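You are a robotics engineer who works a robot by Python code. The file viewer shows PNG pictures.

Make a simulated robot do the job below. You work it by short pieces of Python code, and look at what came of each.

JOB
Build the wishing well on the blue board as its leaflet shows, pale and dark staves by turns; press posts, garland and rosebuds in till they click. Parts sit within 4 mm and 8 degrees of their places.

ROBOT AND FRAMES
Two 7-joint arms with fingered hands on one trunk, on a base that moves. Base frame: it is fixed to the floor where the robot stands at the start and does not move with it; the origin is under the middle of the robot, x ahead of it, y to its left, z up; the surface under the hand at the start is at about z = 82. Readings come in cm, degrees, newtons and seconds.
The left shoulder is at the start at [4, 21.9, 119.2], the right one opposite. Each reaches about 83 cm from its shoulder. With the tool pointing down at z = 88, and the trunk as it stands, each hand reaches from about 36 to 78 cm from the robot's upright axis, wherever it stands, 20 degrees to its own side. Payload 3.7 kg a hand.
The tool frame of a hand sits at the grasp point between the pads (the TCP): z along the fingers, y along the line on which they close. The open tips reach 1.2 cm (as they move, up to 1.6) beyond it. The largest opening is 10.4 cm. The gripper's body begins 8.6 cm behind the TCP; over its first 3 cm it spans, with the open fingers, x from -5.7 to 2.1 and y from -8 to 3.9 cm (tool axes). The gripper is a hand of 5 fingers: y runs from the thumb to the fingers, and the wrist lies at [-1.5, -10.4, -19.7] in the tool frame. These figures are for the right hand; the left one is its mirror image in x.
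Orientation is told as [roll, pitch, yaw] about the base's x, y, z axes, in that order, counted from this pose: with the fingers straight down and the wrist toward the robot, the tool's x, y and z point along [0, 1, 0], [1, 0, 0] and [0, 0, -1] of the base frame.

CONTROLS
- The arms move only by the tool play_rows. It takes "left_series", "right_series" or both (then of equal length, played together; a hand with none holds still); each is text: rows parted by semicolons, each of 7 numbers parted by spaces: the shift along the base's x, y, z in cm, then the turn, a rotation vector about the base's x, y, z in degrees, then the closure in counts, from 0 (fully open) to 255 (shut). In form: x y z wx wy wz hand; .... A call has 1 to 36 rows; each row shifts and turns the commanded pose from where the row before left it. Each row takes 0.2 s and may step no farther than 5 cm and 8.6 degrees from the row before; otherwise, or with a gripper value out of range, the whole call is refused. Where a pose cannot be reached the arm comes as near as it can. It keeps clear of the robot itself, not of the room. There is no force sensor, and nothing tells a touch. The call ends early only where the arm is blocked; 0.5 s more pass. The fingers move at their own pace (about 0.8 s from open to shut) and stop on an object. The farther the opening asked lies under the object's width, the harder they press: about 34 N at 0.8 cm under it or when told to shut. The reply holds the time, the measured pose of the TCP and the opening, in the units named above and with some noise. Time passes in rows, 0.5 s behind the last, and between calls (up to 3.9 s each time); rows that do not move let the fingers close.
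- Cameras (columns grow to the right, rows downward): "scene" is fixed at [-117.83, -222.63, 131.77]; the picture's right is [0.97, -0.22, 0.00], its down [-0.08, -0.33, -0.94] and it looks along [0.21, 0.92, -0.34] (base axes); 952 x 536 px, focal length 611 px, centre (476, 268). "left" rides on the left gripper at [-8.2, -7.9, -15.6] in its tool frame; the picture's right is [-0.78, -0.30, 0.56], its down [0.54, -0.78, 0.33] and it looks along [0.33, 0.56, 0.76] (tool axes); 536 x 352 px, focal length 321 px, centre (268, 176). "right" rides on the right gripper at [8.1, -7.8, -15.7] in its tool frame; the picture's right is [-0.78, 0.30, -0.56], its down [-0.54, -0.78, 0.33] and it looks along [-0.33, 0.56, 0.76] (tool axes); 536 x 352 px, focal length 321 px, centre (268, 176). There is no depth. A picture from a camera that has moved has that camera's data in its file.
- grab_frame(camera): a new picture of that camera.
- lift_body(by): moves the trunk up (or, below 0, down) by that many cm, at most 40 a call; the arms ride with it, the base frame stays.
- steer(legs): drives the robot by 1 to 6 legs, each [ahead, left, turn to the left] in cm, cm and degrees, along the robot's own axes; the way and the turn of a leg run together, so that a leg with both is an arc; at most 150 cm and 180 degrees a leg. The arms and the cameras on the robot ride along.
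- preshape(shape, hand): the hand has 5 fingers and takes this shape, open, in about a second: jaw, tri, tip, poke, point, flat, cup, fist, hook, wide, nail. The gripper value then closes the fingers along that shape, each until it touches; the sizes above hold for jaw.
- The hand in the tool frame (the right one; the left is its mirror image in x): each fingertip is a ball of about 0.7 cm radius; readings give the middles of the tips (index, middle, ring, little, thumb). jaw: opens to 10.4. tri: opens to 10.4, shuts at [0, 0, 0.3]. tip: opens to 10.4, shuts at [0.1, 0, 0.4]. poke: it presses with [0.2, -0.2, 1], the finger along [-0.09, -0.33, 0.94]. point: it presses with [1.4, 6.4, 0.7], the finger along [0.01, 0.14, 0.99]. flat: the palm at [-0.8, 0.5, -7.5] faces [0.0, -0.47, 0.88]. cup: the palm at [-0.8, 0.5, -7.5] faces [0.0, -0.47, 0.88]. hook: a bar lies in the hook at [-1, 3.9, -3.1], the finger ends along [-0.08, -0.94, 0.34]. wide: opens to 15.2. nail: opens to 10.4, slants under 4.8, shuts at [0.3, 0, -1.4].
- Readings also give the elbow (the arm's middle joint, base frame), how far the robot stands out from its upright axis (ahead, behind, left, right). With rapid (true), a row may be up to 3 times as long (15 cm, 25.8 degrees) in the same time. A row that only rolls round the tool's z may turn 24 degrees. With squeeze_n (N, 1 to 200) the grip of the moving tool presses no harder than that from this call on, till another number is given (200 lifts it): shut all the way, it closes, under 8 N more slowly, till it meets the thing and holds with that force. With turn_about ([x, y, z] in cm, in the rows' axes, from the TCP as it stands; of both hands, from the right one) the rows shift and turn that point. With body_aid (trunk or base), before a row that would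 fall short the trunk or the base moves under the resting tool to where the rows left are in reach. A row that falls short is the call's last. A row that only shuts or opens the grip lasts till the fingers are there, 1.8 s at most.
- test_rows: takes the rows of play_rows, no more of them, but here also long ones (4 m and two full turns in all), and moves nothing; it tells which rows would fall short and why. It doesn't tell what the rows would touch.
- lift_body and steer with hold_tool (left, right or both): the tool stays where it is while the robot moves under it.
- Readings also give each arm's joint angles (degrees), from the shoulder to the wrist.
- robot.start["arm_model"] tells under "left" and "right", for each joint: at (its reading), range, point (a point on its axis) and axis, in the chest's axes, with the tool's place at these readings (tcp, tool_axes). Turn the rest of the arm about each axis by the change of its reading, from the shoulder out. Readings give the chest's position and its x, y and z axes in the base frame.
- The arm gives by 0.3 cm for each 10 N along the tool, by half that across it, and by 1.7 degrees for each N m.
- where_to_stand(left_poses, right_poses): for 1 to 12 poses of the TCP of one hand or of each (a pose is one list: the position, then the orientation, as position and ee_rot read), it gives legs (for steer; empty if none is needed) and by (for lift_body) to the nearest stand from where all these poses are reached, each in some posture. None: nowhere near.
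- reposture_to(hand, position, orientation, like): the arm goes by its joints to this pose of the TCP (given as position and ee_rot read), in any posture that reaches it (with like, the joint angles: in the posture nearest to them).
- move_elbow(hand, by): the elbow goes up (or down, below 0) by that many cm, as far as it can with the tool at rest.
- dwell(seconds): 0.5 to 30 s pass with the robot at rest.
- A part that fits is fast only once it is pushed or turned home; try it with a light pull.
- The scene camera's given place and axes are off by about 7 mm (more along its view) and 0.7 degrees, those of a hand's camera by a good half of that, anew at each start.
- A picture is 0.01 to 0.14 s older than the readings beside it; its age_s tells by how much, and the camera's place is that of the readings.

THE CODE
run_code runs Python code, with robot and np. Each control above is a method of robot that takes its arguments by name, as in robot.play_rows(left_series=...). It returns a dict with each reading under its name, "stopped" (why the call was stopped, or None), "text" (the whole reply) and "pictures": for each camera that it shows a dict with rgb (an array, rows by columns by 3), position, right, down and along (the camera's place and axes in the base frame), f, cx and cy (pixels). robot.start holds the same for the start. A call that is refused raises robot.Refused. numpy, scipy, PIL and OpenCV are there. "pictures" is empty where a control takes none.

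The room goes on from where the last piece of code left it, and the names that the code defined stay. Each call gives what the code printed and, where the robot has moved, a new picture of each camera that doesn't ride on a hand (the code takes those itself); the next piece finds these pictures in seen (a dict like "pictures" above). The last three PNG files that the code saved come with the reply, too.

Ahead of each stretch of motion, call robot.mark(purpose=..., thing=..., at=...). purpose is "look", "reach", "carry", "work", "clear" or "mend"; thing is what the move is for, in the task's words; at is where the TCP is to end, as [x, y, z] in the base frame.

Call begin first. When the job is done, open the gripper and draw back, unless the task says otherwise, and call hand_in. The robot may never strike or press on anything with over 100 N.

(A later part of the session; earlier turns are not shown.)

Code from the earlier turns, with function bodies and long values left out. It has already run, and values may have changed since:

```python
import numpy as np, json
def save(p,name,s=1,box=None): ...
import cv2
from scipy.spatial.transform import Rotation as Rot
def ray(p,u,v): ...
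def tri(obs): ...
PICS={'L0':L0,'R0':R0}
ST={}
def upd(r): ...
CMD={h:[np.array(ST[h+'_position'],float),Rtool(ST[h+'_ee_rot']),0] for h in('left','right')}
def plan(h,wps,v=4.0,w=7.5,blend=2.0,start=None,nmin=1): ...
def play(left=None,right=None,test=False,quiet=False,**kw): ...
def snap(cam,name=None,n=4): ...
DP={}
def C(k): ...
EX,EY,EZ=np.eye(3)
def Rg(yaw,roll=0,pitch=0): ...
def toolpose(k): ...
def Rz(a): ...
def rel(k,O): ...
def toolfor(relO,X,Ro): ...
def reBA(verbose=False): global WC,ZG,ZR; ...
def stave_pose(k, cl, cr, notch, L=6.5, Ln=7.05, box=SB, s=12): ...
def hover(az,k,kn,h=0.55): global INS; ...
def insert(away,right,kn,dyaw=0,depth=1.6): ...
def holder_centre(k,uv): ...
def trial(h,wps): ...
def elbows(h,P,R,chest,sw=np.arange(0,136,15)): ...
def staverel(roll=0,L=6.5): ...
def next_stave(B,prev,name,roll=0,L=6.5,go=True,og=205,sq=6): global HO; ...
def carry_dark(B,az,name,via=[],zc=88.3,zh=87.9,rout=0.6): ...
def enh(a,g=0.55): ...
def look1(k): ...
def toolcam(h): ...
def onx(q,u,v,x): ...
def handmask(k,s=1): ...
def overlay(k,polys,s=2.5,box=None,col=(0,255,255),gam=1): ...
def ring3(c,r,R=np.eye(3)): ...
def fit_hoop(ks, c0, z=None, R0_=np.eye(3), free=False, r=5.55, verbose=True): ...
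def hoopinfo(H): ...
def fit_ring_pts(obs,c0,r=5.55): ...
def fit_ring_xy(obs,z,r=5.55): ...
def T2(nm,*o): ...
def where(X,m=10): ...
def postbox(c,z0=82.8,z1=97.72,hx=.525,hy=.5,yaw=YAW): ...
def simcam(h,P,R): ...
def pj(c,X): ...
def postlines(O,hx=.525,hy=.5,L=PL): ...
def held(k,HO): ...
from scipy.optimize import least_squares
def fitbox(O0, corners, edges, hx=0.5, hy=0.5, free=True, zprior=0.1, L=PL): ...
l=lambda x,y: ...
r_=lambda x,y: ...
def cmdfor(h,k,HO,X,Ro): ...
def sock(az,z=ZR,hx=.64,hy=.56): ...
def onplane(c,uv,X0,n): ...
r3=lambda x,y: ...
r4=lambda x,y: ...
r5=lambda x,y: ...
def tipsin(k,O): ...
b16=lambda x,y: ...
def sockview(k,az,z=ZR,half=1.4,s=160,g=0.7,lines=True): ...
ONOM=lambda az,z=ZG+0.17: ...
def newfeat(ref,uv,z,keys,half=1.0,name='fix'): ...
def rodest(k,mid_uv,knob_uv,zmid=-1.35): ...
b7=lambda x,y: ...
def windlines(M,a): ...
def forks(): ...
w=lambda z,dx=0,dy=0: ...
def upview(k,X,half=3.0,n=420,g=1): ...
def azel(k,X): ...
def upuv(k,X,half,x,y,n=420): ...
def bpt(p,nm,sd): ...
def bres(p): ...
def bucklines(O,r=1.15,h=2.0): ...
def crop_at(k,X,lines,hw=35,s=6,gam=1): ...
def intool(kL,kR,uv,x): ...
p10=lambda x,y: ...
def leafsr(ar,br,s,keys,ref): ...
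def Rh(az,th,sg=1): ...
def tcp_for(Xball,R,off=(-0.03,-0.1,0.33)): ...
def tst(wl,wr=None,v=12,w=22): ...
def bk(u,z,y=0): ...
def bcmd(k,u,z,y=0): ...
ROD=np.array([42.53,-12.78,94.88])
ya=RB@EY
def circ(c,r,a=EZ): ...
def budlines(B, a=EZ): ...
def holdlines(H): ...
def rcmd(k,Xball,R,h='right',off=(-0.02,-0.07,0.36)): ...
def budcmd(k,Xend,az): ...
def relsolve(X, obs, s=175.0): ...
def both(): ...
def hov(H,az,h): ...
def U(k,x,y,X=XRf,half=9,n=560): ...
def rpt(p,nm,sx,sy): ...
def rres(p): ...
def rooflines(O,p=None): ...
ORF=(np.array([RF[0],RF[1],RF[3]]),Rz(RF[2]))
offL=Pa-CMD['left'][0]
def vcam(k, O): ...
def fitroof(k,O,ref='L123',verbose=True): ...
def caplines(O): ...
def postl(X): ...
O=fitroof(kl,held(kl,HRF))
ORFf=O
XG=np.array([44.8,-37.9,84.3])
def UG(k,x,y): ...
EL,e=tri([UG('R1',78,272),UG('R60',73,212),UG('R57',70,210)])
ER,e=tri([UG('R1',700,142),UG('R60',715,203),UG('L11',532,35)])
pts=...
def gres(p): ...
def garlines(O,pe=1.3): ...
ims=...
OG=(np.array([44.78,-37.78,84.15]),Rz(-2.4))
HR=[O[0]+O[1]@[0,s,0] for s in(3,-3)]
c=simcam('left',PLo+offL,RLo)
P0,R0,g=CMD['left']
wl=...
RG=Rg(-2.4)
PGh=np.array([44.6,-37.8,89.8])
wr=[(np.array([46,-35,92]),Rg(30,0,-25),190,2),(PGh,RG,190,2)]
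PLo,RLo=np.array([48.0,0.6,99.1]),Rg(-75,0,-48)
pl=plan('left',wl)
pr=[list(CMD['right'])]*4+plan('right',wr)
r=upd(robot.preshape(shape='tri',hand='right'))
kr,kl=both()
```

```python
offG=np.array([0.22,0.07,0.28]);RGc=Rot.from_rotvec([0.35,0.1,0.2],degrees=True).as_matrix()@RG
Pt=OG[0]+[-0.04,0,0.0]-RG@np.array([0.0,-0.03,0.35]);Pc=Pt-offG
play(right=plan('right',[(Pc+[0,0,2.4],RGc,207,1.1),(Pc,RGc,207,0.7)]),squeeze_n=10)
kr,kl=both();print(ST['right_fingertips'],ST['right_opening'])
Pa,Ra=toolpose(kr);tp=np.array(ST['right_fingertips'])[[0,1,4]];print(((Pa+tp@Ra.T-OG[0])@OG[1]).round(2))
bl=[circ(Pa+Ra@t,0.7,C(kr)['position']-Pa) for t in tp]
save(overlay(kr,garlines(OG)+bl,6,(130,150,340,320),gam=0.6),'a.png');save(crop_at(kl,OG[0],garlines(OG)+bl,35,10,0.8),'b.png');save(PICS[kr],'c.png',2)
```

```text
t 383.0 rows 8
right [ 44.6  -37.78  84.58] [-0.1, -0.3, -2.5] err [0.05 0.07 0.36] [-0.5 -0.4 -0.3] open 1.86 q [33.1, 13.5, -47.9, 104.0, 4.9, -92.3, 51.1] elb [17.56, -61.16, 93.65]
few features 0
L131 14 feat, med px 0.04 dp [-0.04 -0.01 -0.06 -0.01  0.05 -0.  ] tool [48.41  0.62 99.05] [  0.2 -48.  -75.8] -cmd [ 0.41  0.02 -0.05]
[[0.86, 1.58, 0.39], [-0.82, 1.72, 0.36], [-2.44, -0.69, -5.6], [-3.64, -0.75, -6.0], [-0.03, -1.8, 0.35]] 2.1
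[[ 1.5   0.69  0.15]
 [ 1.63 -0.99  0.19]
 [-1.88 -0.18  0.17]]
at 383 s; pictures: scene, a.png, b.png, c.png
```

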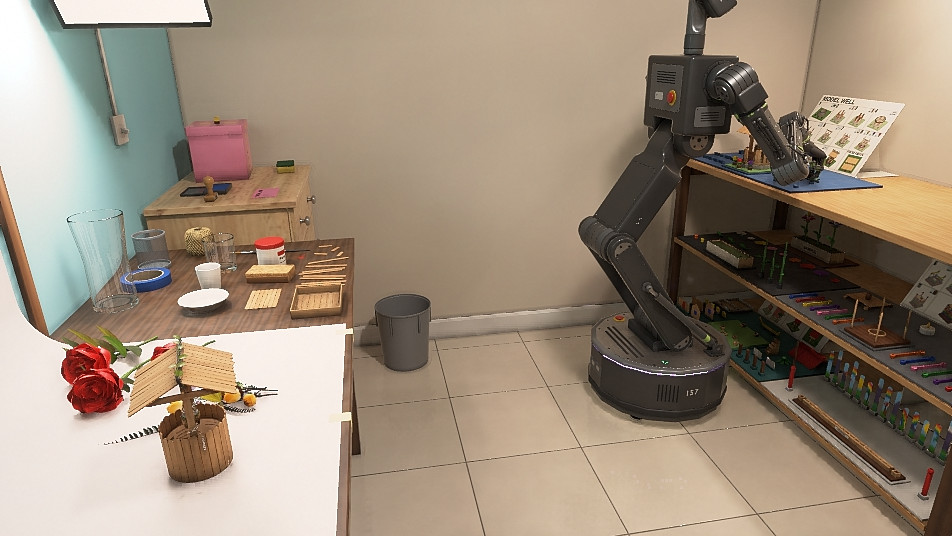

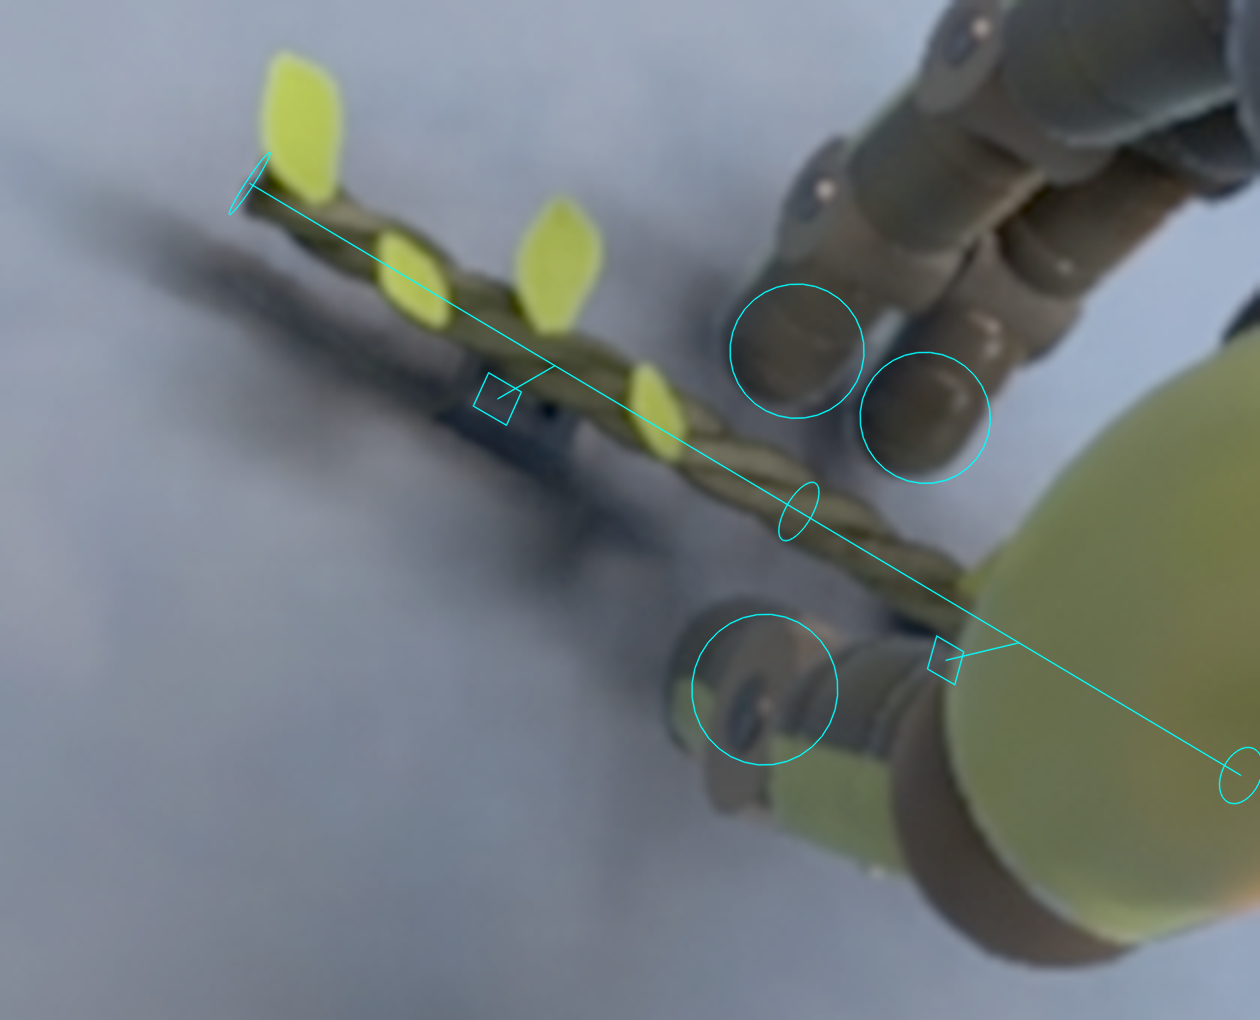

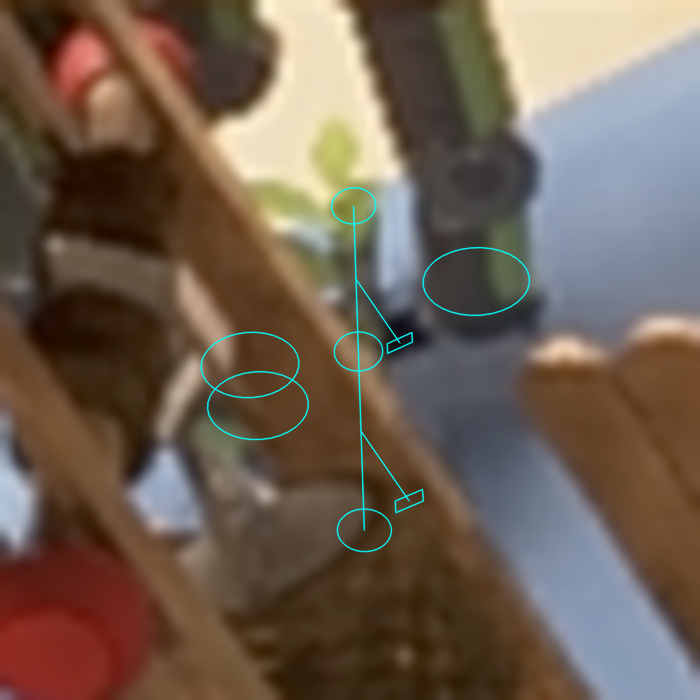

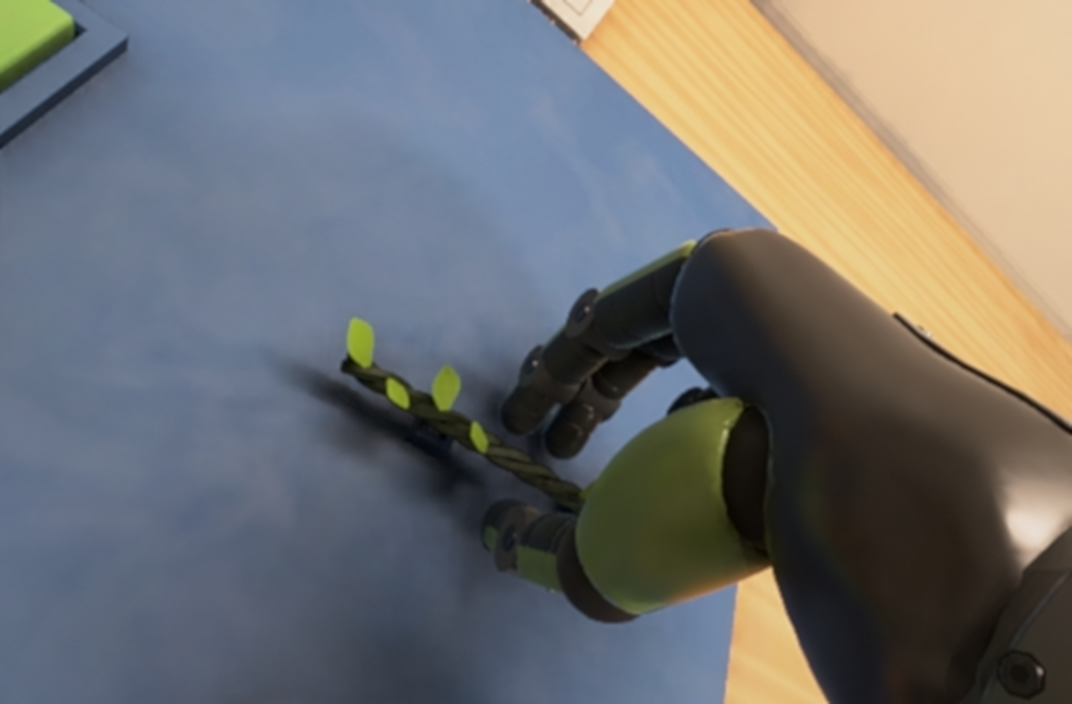

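```python
P,R,g=CMD['right'];P=P+[0.12,0.1,-0.14]
play(right=[[P,R,215],[P,R,215],[P,R,255]],squeeze_n=5,quiet=True);print(ST['right_fingertips'],ST['right_opening'])
snap('right','R90b');DP['R90b']=np.zeros(6)
robot.mark(purpose='carry',thing='garland',at=[42.43,-12.77,102.9])
play(right=plan('right',[(P+[0,0,1.2],R,255,0.4),(P+[0,0,3.0],R,255,1.0)]))
kr,kl=both();print(ST['right_fingertips'],ST['right_opening'])
bg=(150,150,320,290)
save(np.hstack([overlay(k,[],5,bg,gam=0.6) for k in('R90b',kr)]),'a.png');save(crop_at(kl,OG[0]+[0,0,3],[],35,10,0.8),'b.png')
```

```text
[[0.9, 0.79, 0.41], [-0.93, 0.89, 0.36], [-2.52, -0.71, -5.98], [-3.59, -0.78, -6.67], [-0.01, -1.04, 0.11]] 0.55
t 386.9 rows 6
right [ 44.86 -37.78  87.41] [0.0, -0.1, -2.7] err [ 0.19 -0.03  0.33] [-0.4 -0.2 -0.5] open 0.52 q [35.5, 12.6, -46.5, 106.1, 6.4, -96.7, 49.9] elb [18.77, -60.68, 94.48]
few features 1
L132 14 feat, med px 0.04 dp [-0.04 -0.01 -0.06 -0.01  0.05 -0.  ] tool [48.4   0.63 99.05] [  0.2 -48.  -75.8] -cmd [ 0.4   0.03 -0.05]
[[0.85, 0.74, 0.42], [-0.82, 0.74, 0.4], [-2.55, -0.61, -6.47], [-3.72, -0.64, -6.87], [0.03, -1.09, 0.27]] 0.52
at 387 s; pictures: scene, a.png, b.png
```

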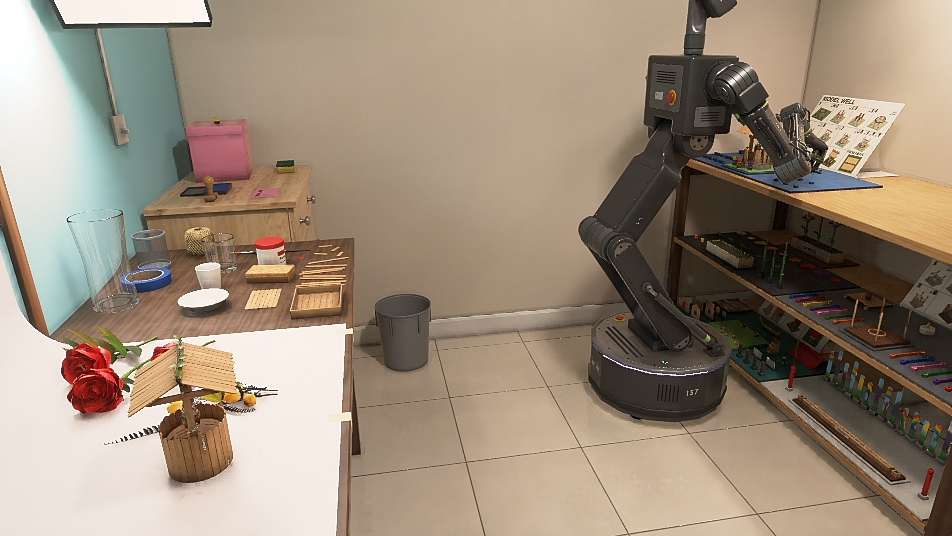

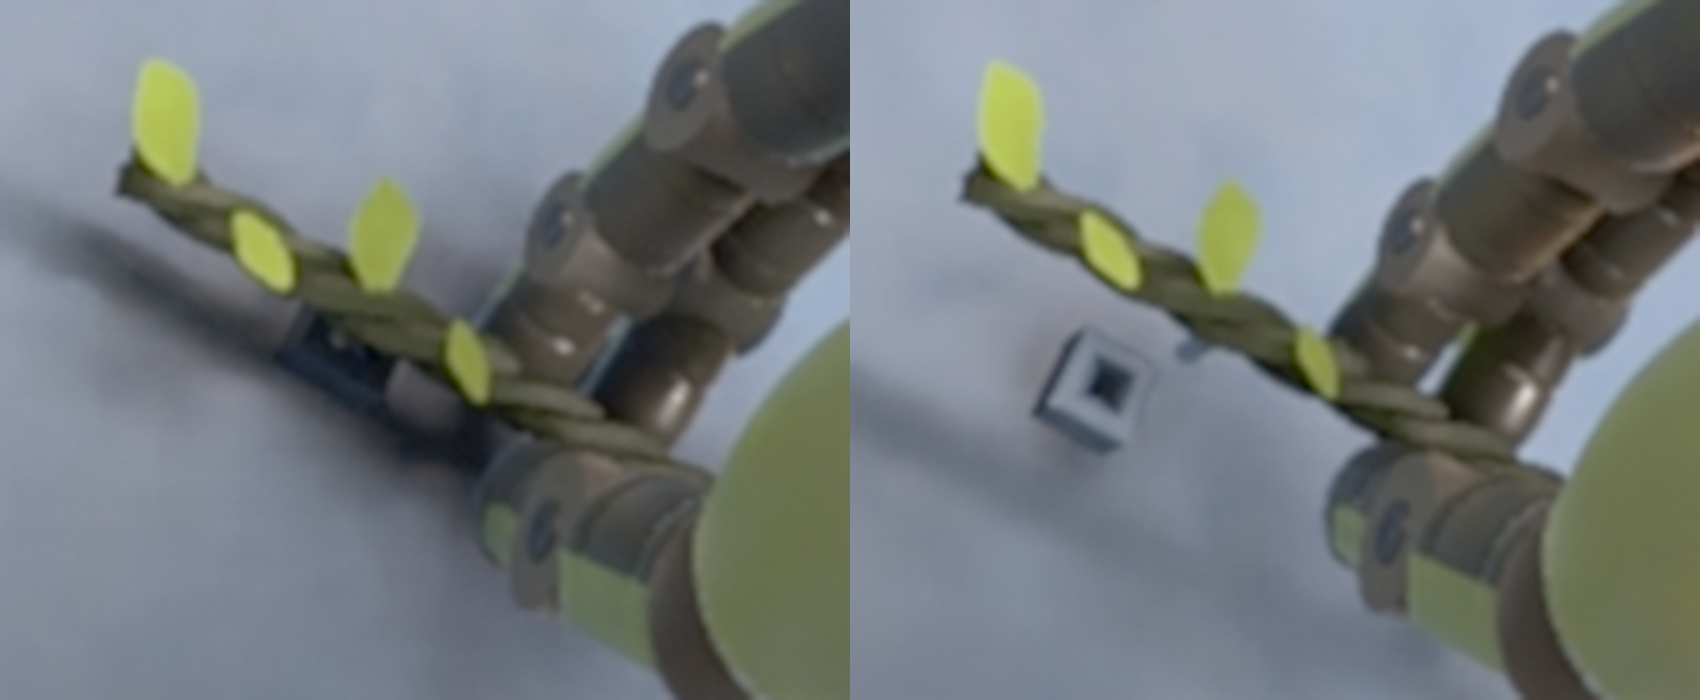

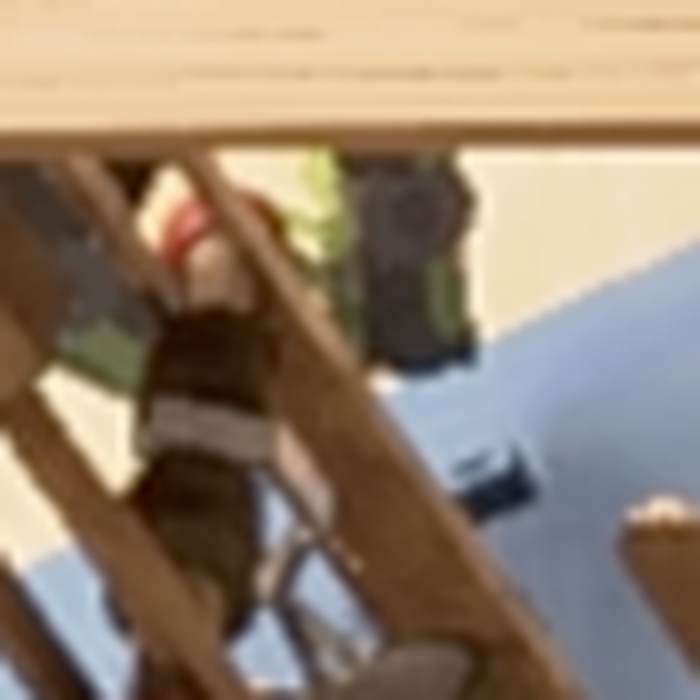

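```python
HG=rel('R90b',OG);print(HG[0].round(2))
O=ORFf;RRf=Rz(-2.5);RCf=np.array([42.43,-12.77,101.87])
Pt,Rt=toolfor(HG,RCf+[0,0,1.3+0.65],RRf);Pc=Pt-[0.15,0.03,0.33];Rc=Rot.from_rotvec([0.4,0.25,0.35],degrees=True).as_matrix()@Rt
wr=[(np.array([43.8,-34,99]),Rc,None,3),(np.array([42.6,-28.5,105.2]),Rc,None,3),(Pc+[0,-1.0,1.4],Rc,None,3),(Pc+[0,0,0.6],Rc,None,1.0),(Pc,Rc,None,0.5)]
pr=plan('right',wr)
r=play(right=pr+plan('right',[(Pc-[0,0,3],Rc,None,2)],start=pr[-1]),test=True)
if r['text'].startswith('every'):
    r=play(right=pr)
    kr,kl=both();print(ST['right_fingertips'],ST['right_opening'])
    G=held(kr,HG);print(G[0].round(2))
    save(np.hstack([overlay(k,[],5,bg,gam=0.6) for k in('R91',kr)]),'a.png')
    save(np.hstack([upview(kl,RCf+[0,0,0.8],3.5,800,0.7),upview(kr,RCf+RRf@[0,3,0.6],2.5,800,0.7)]),'b.png');save(overlay(kr,garlines(G)+rooflines(O),2.5),'c.png')
```

```text
[ 0.06 -0.1   0.35]
every row is in reach
right fingertips at the last pose, as now bent (base frame): [[43.2, -12.1, 100.8], [43.3, -13.7, 100.8], [41.8, -15.3, 107.6], [41.7, -16.5, 108.1], [41.4, -12.8, 100.9]]
t 391.4 rows 16
right [ 42.49 -12.88 104.18] [0.1, -0.1, -2.7] err [ 0.12 -0.02  0.34] [-0.2 -0.2 -0.2] open 0.51 q [96.3, -18.1, -87.7, 70.4, 58.1, -92.5, 89.6] elb [28.83, -43.64, 122.66]
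R92 66 feat, med px 0.06 dp [-0.05 -0.05 -0.09  0.    0.08  0.04] tool [ 42.49 -12.86 104.26] [-0.2 -0.2 -2.7] -cmd [0.11 0.   0.42]
L133 14 feat, med px 0.04 dp [-0.04 -0.01 -0.06 -0.01  0.06 -0.  ] tool [48.42  0.64 99.05] [  0.2 -48.  -75.8] -cmd [ 0.42  0.04 -0.05]
[[0.84, 0.7, 0.27], [-0.91, 0.76, 0.3], [-2.48, -0.47, -6.4], [-3.72, -0.64, -6.87], [-0.03, -1.04, 0.18]] 0.51
[ 42.39 -12.8  103.91]
at 392 s; pictures: scene, a.png, b.png, c.png
```

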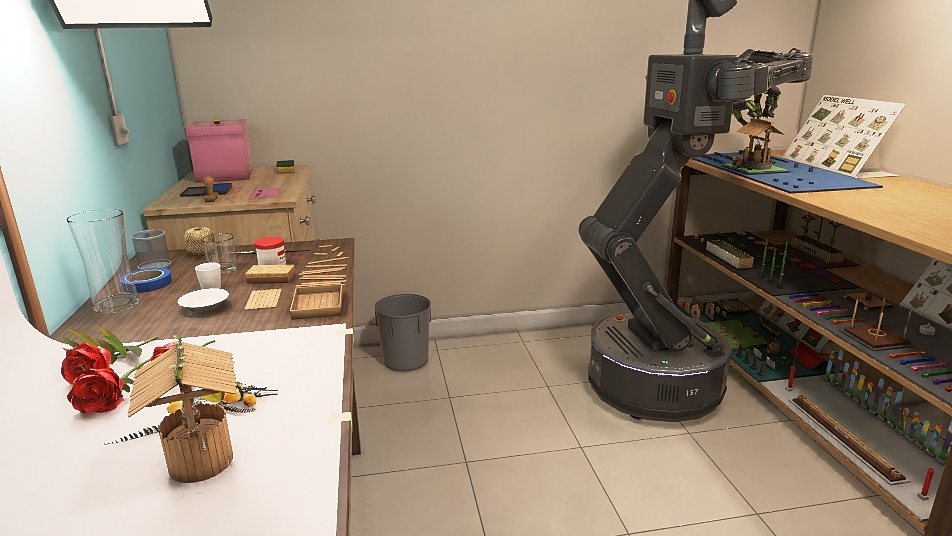

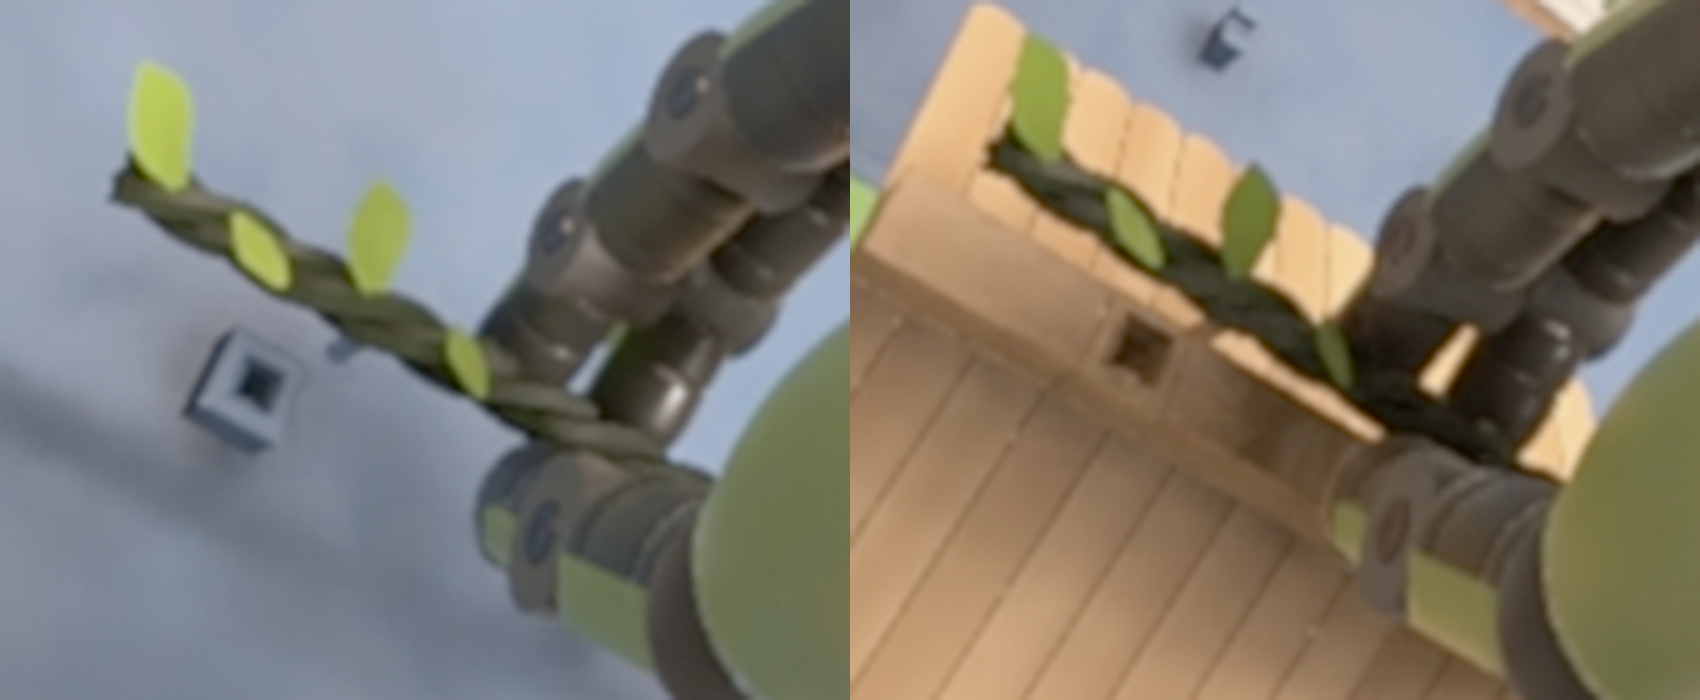

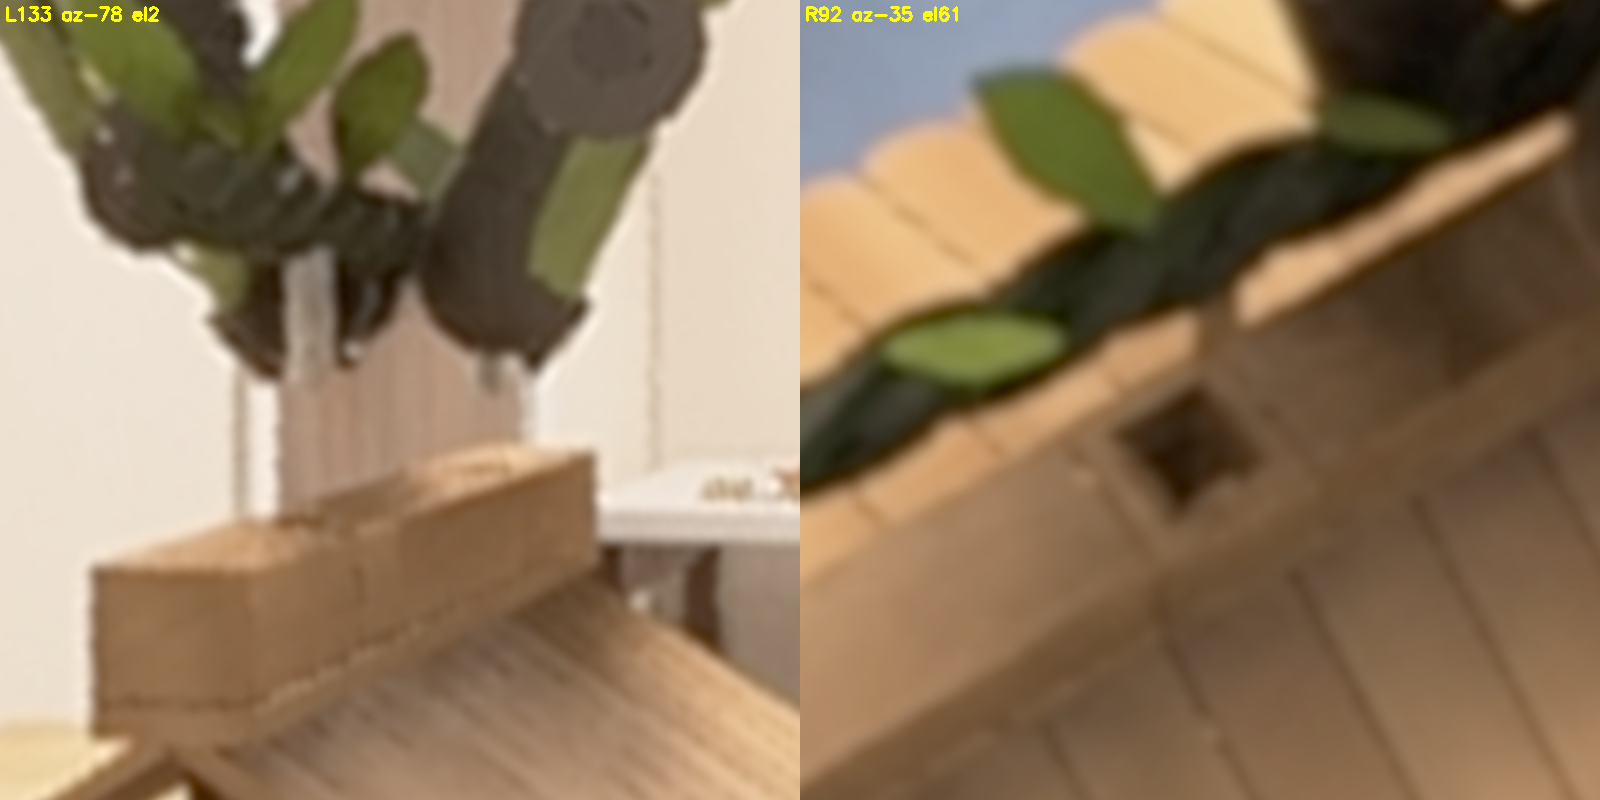

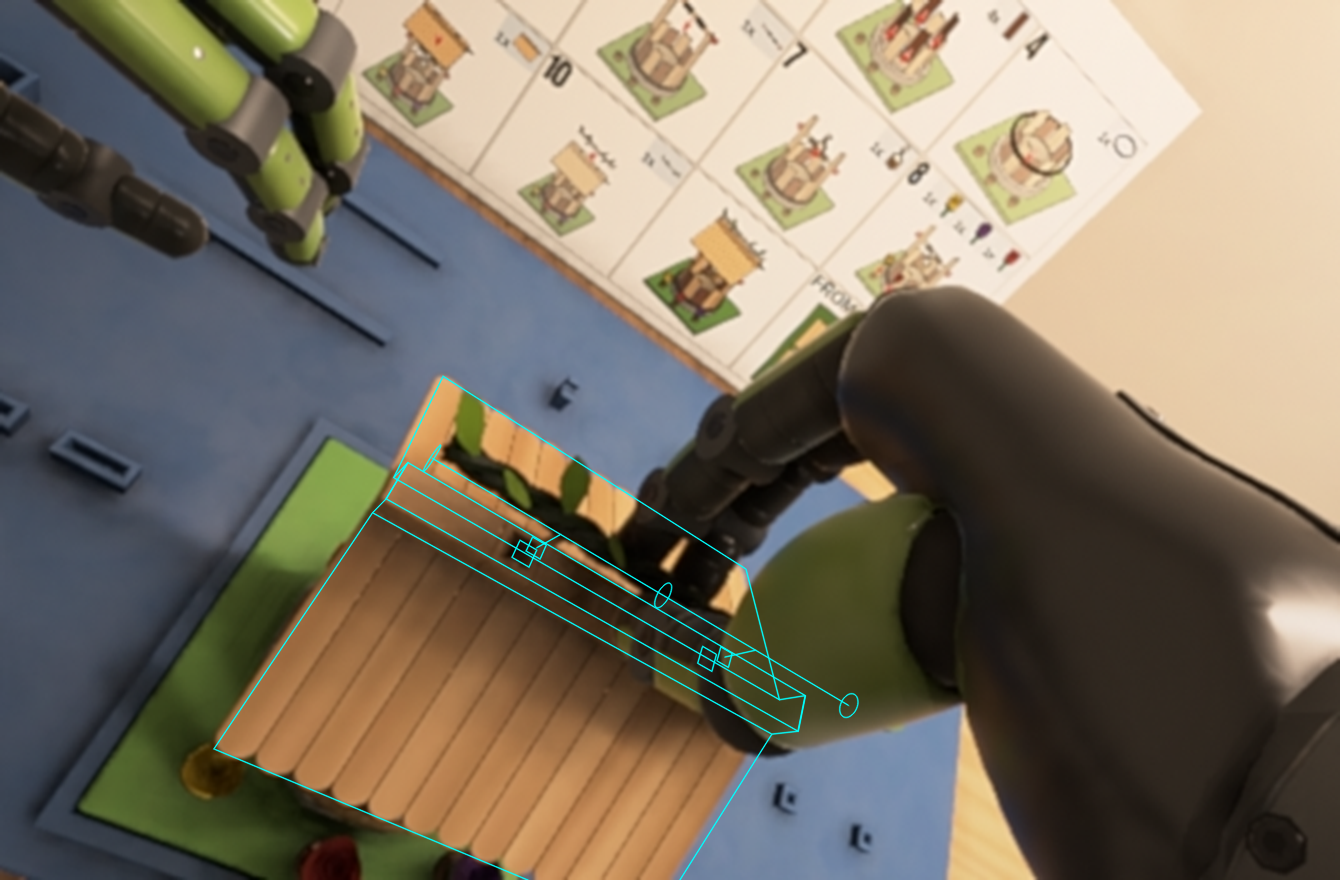

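```python
def upov(k,X,half,n,g,lines,col=(0,255,255)):
    im=upview(k,X,half,n,g);c=C(k);X=np.array(X);d=X-c['position'];D=np.linalg.norm(d);d/=D;r=np.cross(d,EZ);r/=np.linalg.norm(r);u=np.cross(r,d);s=n/(2*half)
    for Q in lines:
        V=np.atleast_2d(Q)-c['position'];t=D/(V@d);uv=np.stack([(V@r*t+half)*s,(half-V@u*t)*s],1)
        cv2.polylines(im,[np.round(uv*16).astype(np.int32)],False,col,1,cv2.LINE_AA,4)
    return im
def ridgel(O):
    X,R=O;f=lambda q:X+np.array(q,float)@R.T;L,w=6.51,.53
    return [f([(w,L,0),(w,-L,0),(-w,-L,0),(-w,L,0),(w,L,0)])]+[f([(.36,s+.36,0),(.36,s-.36,0),(-.36,s-.36,0),(-.36,s+.36,0),(.36,s+.36,0)]) for s in(3,-3)]+[f([(0,s,0),(0,s,1.0)]) for s in(3,-3)]
XA=RCf+[0,0,0.8];XB=RCf+RRf@[0,3,0.6]
save(np.hstack([upov(kl,XA,3.5,800,0.55,ridgel(O)),upov(kr,XB,2.5,800,0.5,ridgel(O))]),'b.png')
save(np.hstack([upview(kl,RCf+[0,0,1.2],1.6,800,0.6),upview(kr,XB+[0,0,0.3],1.3,800,0.5)]),'a.png')
```

```text
at 392 s; pictures: b.png, a.png
```

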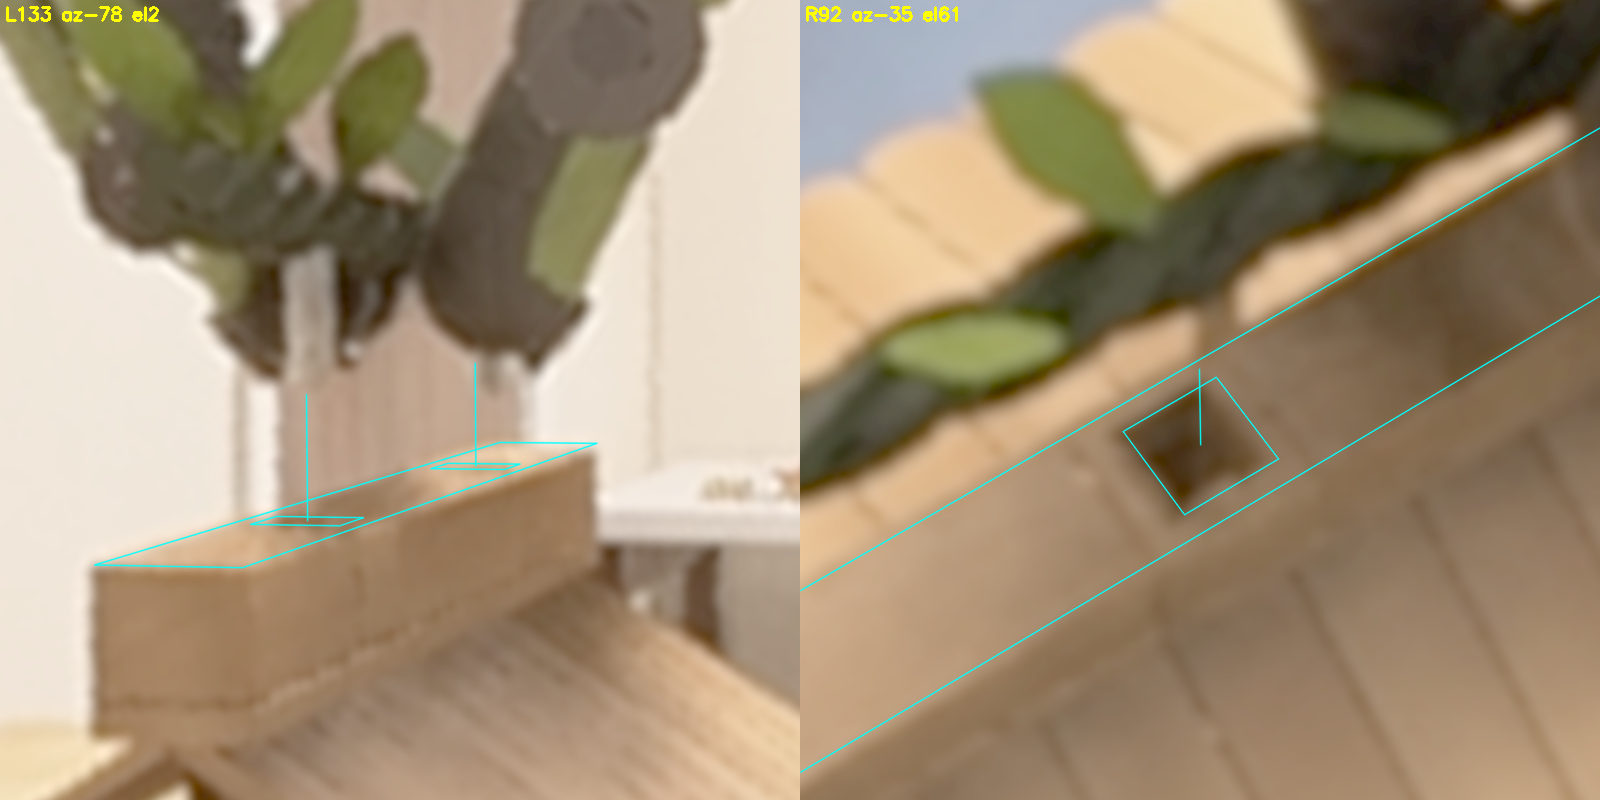

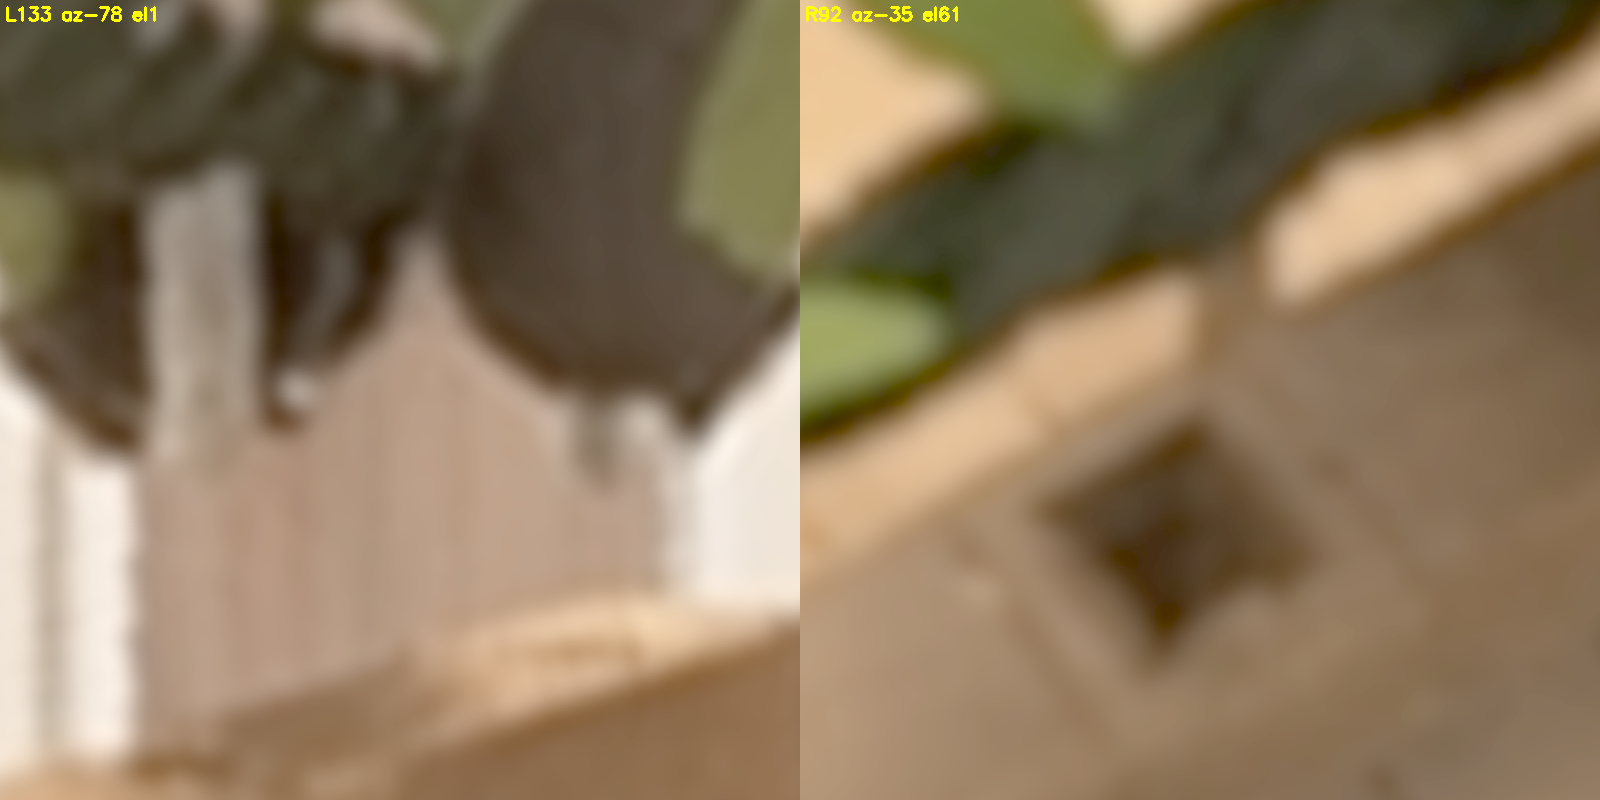

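```python
def about(h,M,rv,t):
    P,R,g=CMD[h];Q=Rot.from_rotvec(rv,degrees=True).as_matrix();off=np.array([0.11,0,0.42]);Pa=P+off
    return M+Q@(Pa-M)+t-off,Q@R
P,R=about('right',RCf+[-0.03,-0.28,0.9],[-3.1,0,1.7],np.array([0.03,0.28,-0.62]))
pr=plan('right',[(P,R,None,0.3)],blend=1)
r=play(right=pr+plan('right',[(P-[0,0,2],R,None,2)],start=pr[-1]),test=True)
if r['text'].startswith('every'):
    play(right=pr);k0=kr
    kr,kl=both();print(ST['right_fingertips'],ST['right_opening'])
    save(np.hstack([overlay(k,[],5,bg,gam=0.6) for k in(k0,kr)]),'a.png')
    save(np.hstack([upov(kl,XA,2.5,800,0.55,ridgel(O)[1:3]),upview(kr,XB,1.6,800,0.5)]),'b.png')
```

```text
every row is in reach
right fingertips at the last pose, as now bent (base frame): [[43.1, -11.6, 101.1], [43.3, -13.4, 101.3], [42.0, -14.6, 108.0], [41.8, -15.8, 108.6], [41.5, -12.5, 101.3]]
t 392.8 rows 3
right [ 42.46 -12.43 103.61] [-3.0, -0.2, -1.1] err [0.07 0.07 0.4 ] [-0.2 -0.2 -0.3] open 0.51 q [96.3, -20.2, -88.7, 67.3, 58.3, -92.6, 86.2] elb [28.34, -42.08, 122.51]
R93 69 feat, med px 0.05 dp [-0.04 -0.07  0.07 -0.01  0.    0.04] tool [ 42.53 -12.51 103.67] [-3.1 -0.4 -1.2] -cmd [ 0.13 -0.01  0.45]
L134 14 feat, med px 0.04 dp [-0.03 -0.01 -0.06 -0.01  0.06 -0.  ] tool [48.42  0.64 99.05] [  0.2 -48.  -75.8] -cmd [ 0.42  0.04 -0.05]
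[[0.84, 0.7, 0.27], [-0.91, 0.76, 0.3], [-2.48, -0.47, -6.4], [-3.72, -0.64, -6.87], [0.08, -1.01, 0.15]] 0.51
at 393 s; pictures: scene, a.png, b.png
```

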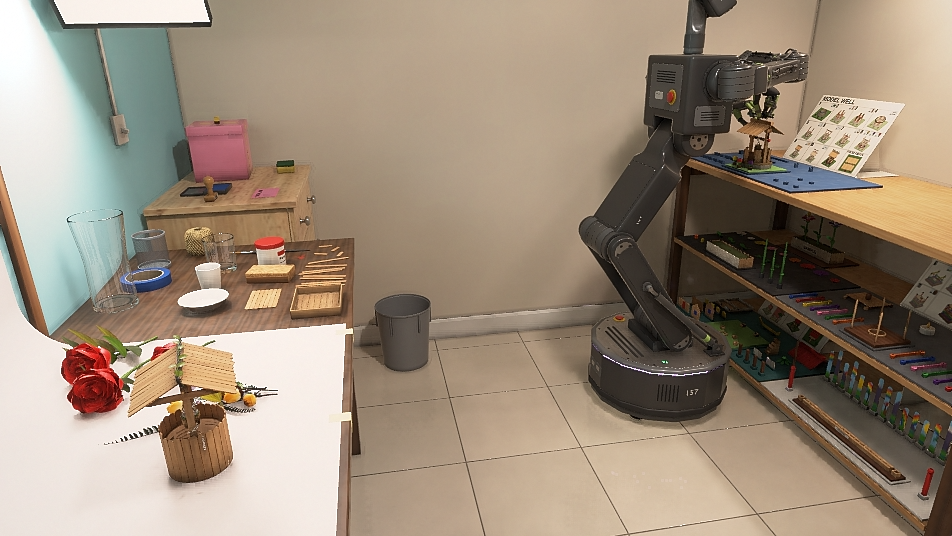

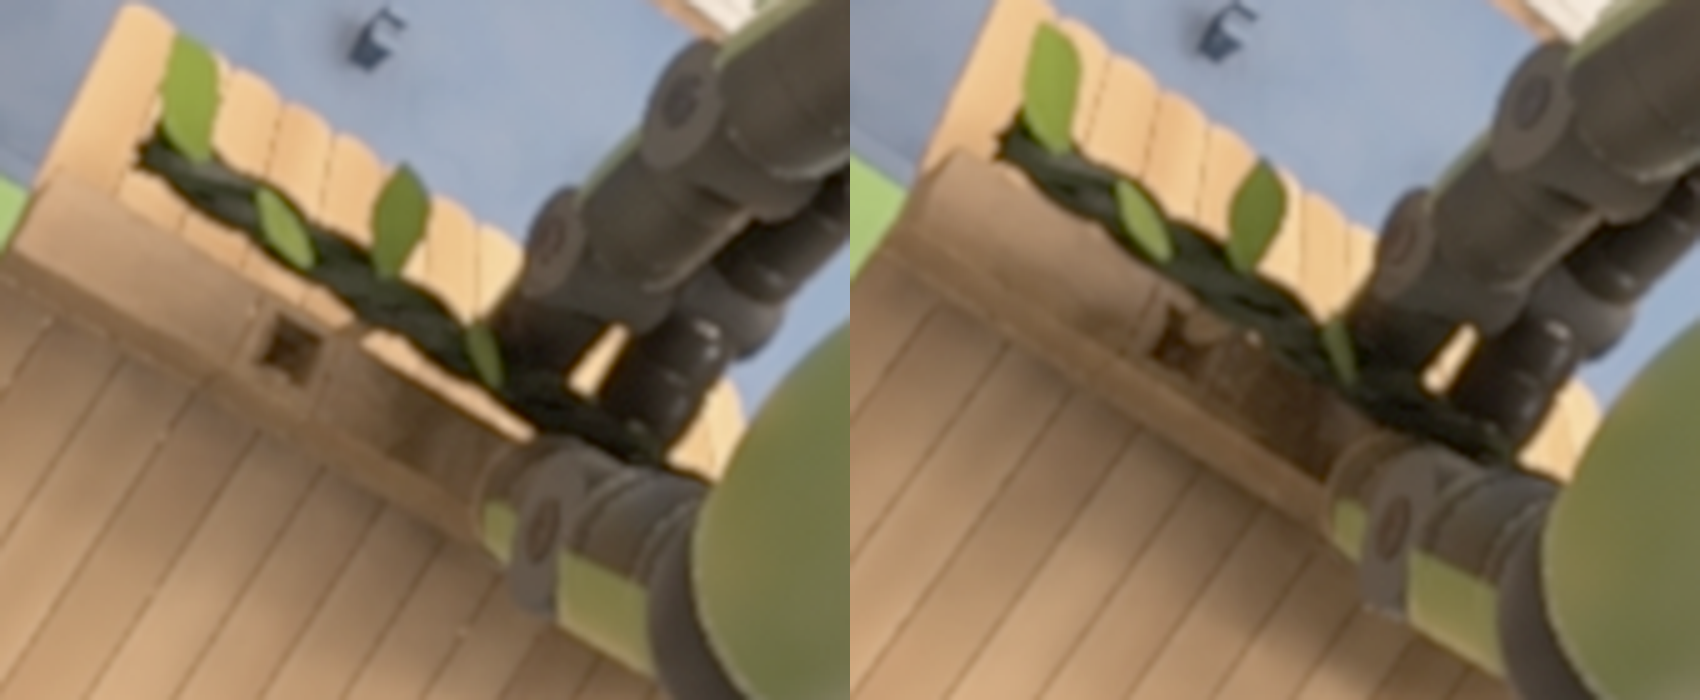

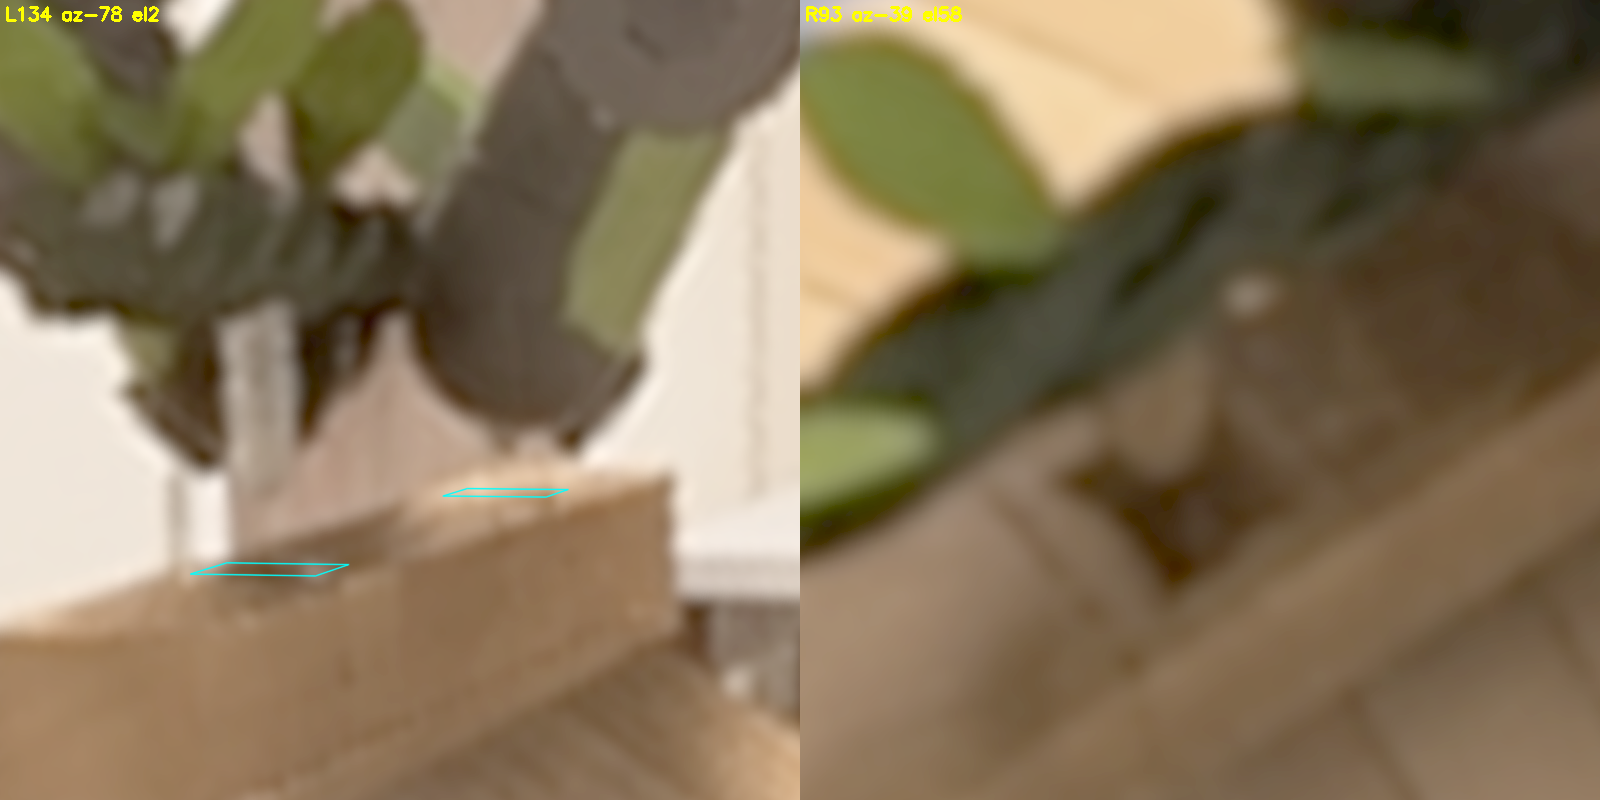

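```python
P,R,g=CMD['right']
play(right=plan('right',[(P+[0,-0.06,-0.3],R,None,0.25),(P+[0,-0.06,-0.85],R,None,0.25)],blend=1));k0=kr
kr,kl=both();print(ST['right_fingertips'],ST['right_opening'])
save(np.hstack([overlay(k,[],5,bg,gam=0.6) for k in(k0,kr)]),'a.png')
save(np.hstack([upov(kl,XA,2.5,800,0.55,ridgel(O)[1:3]),upview(kr,XB,1.6,800,0.5)]),'b.png')
```

```text
t 394.7 rows 4
right [ 42.62 -12.56 103.  ] [-2.9, -0.6, -1.2] err [ 0.23 -0.    0.64] [-0.1 -0.6 -0.4] open 0.52 q [95.5, -20.1, -89.3, 67.4, 57.5, -92.0, 86.7] elb [28.54, -42.19, 122.3]
R94 65 feat, med px 0.07 dp [ 0.01 -0.05  0.1  -0.04 -0.04  0.09] tool [ 42.58 -12.59 103.01] [-2.9 -0.7 -1.2] -cmd [ 0.19 -0.03  0.65]
L135 14 feat, med px 0.04 dp [-0.03 -0.01 -0.06 -0.01  0.06  0.  ] tool [48.41  0.62 99.06] [  0.2 -48.  -75.8] -cmd [ 0.41  0.02 -0.04]
[[0.8, 0.45, 0.46], [-0.91, 0.76, 0.3], [-2.48, -0.47, -6.4], [-3.72, -0.64, -6.87], [0.08, -1.01, 0.15]] 0.52
at 395 s; pictures: scene, a.png, b.png
```

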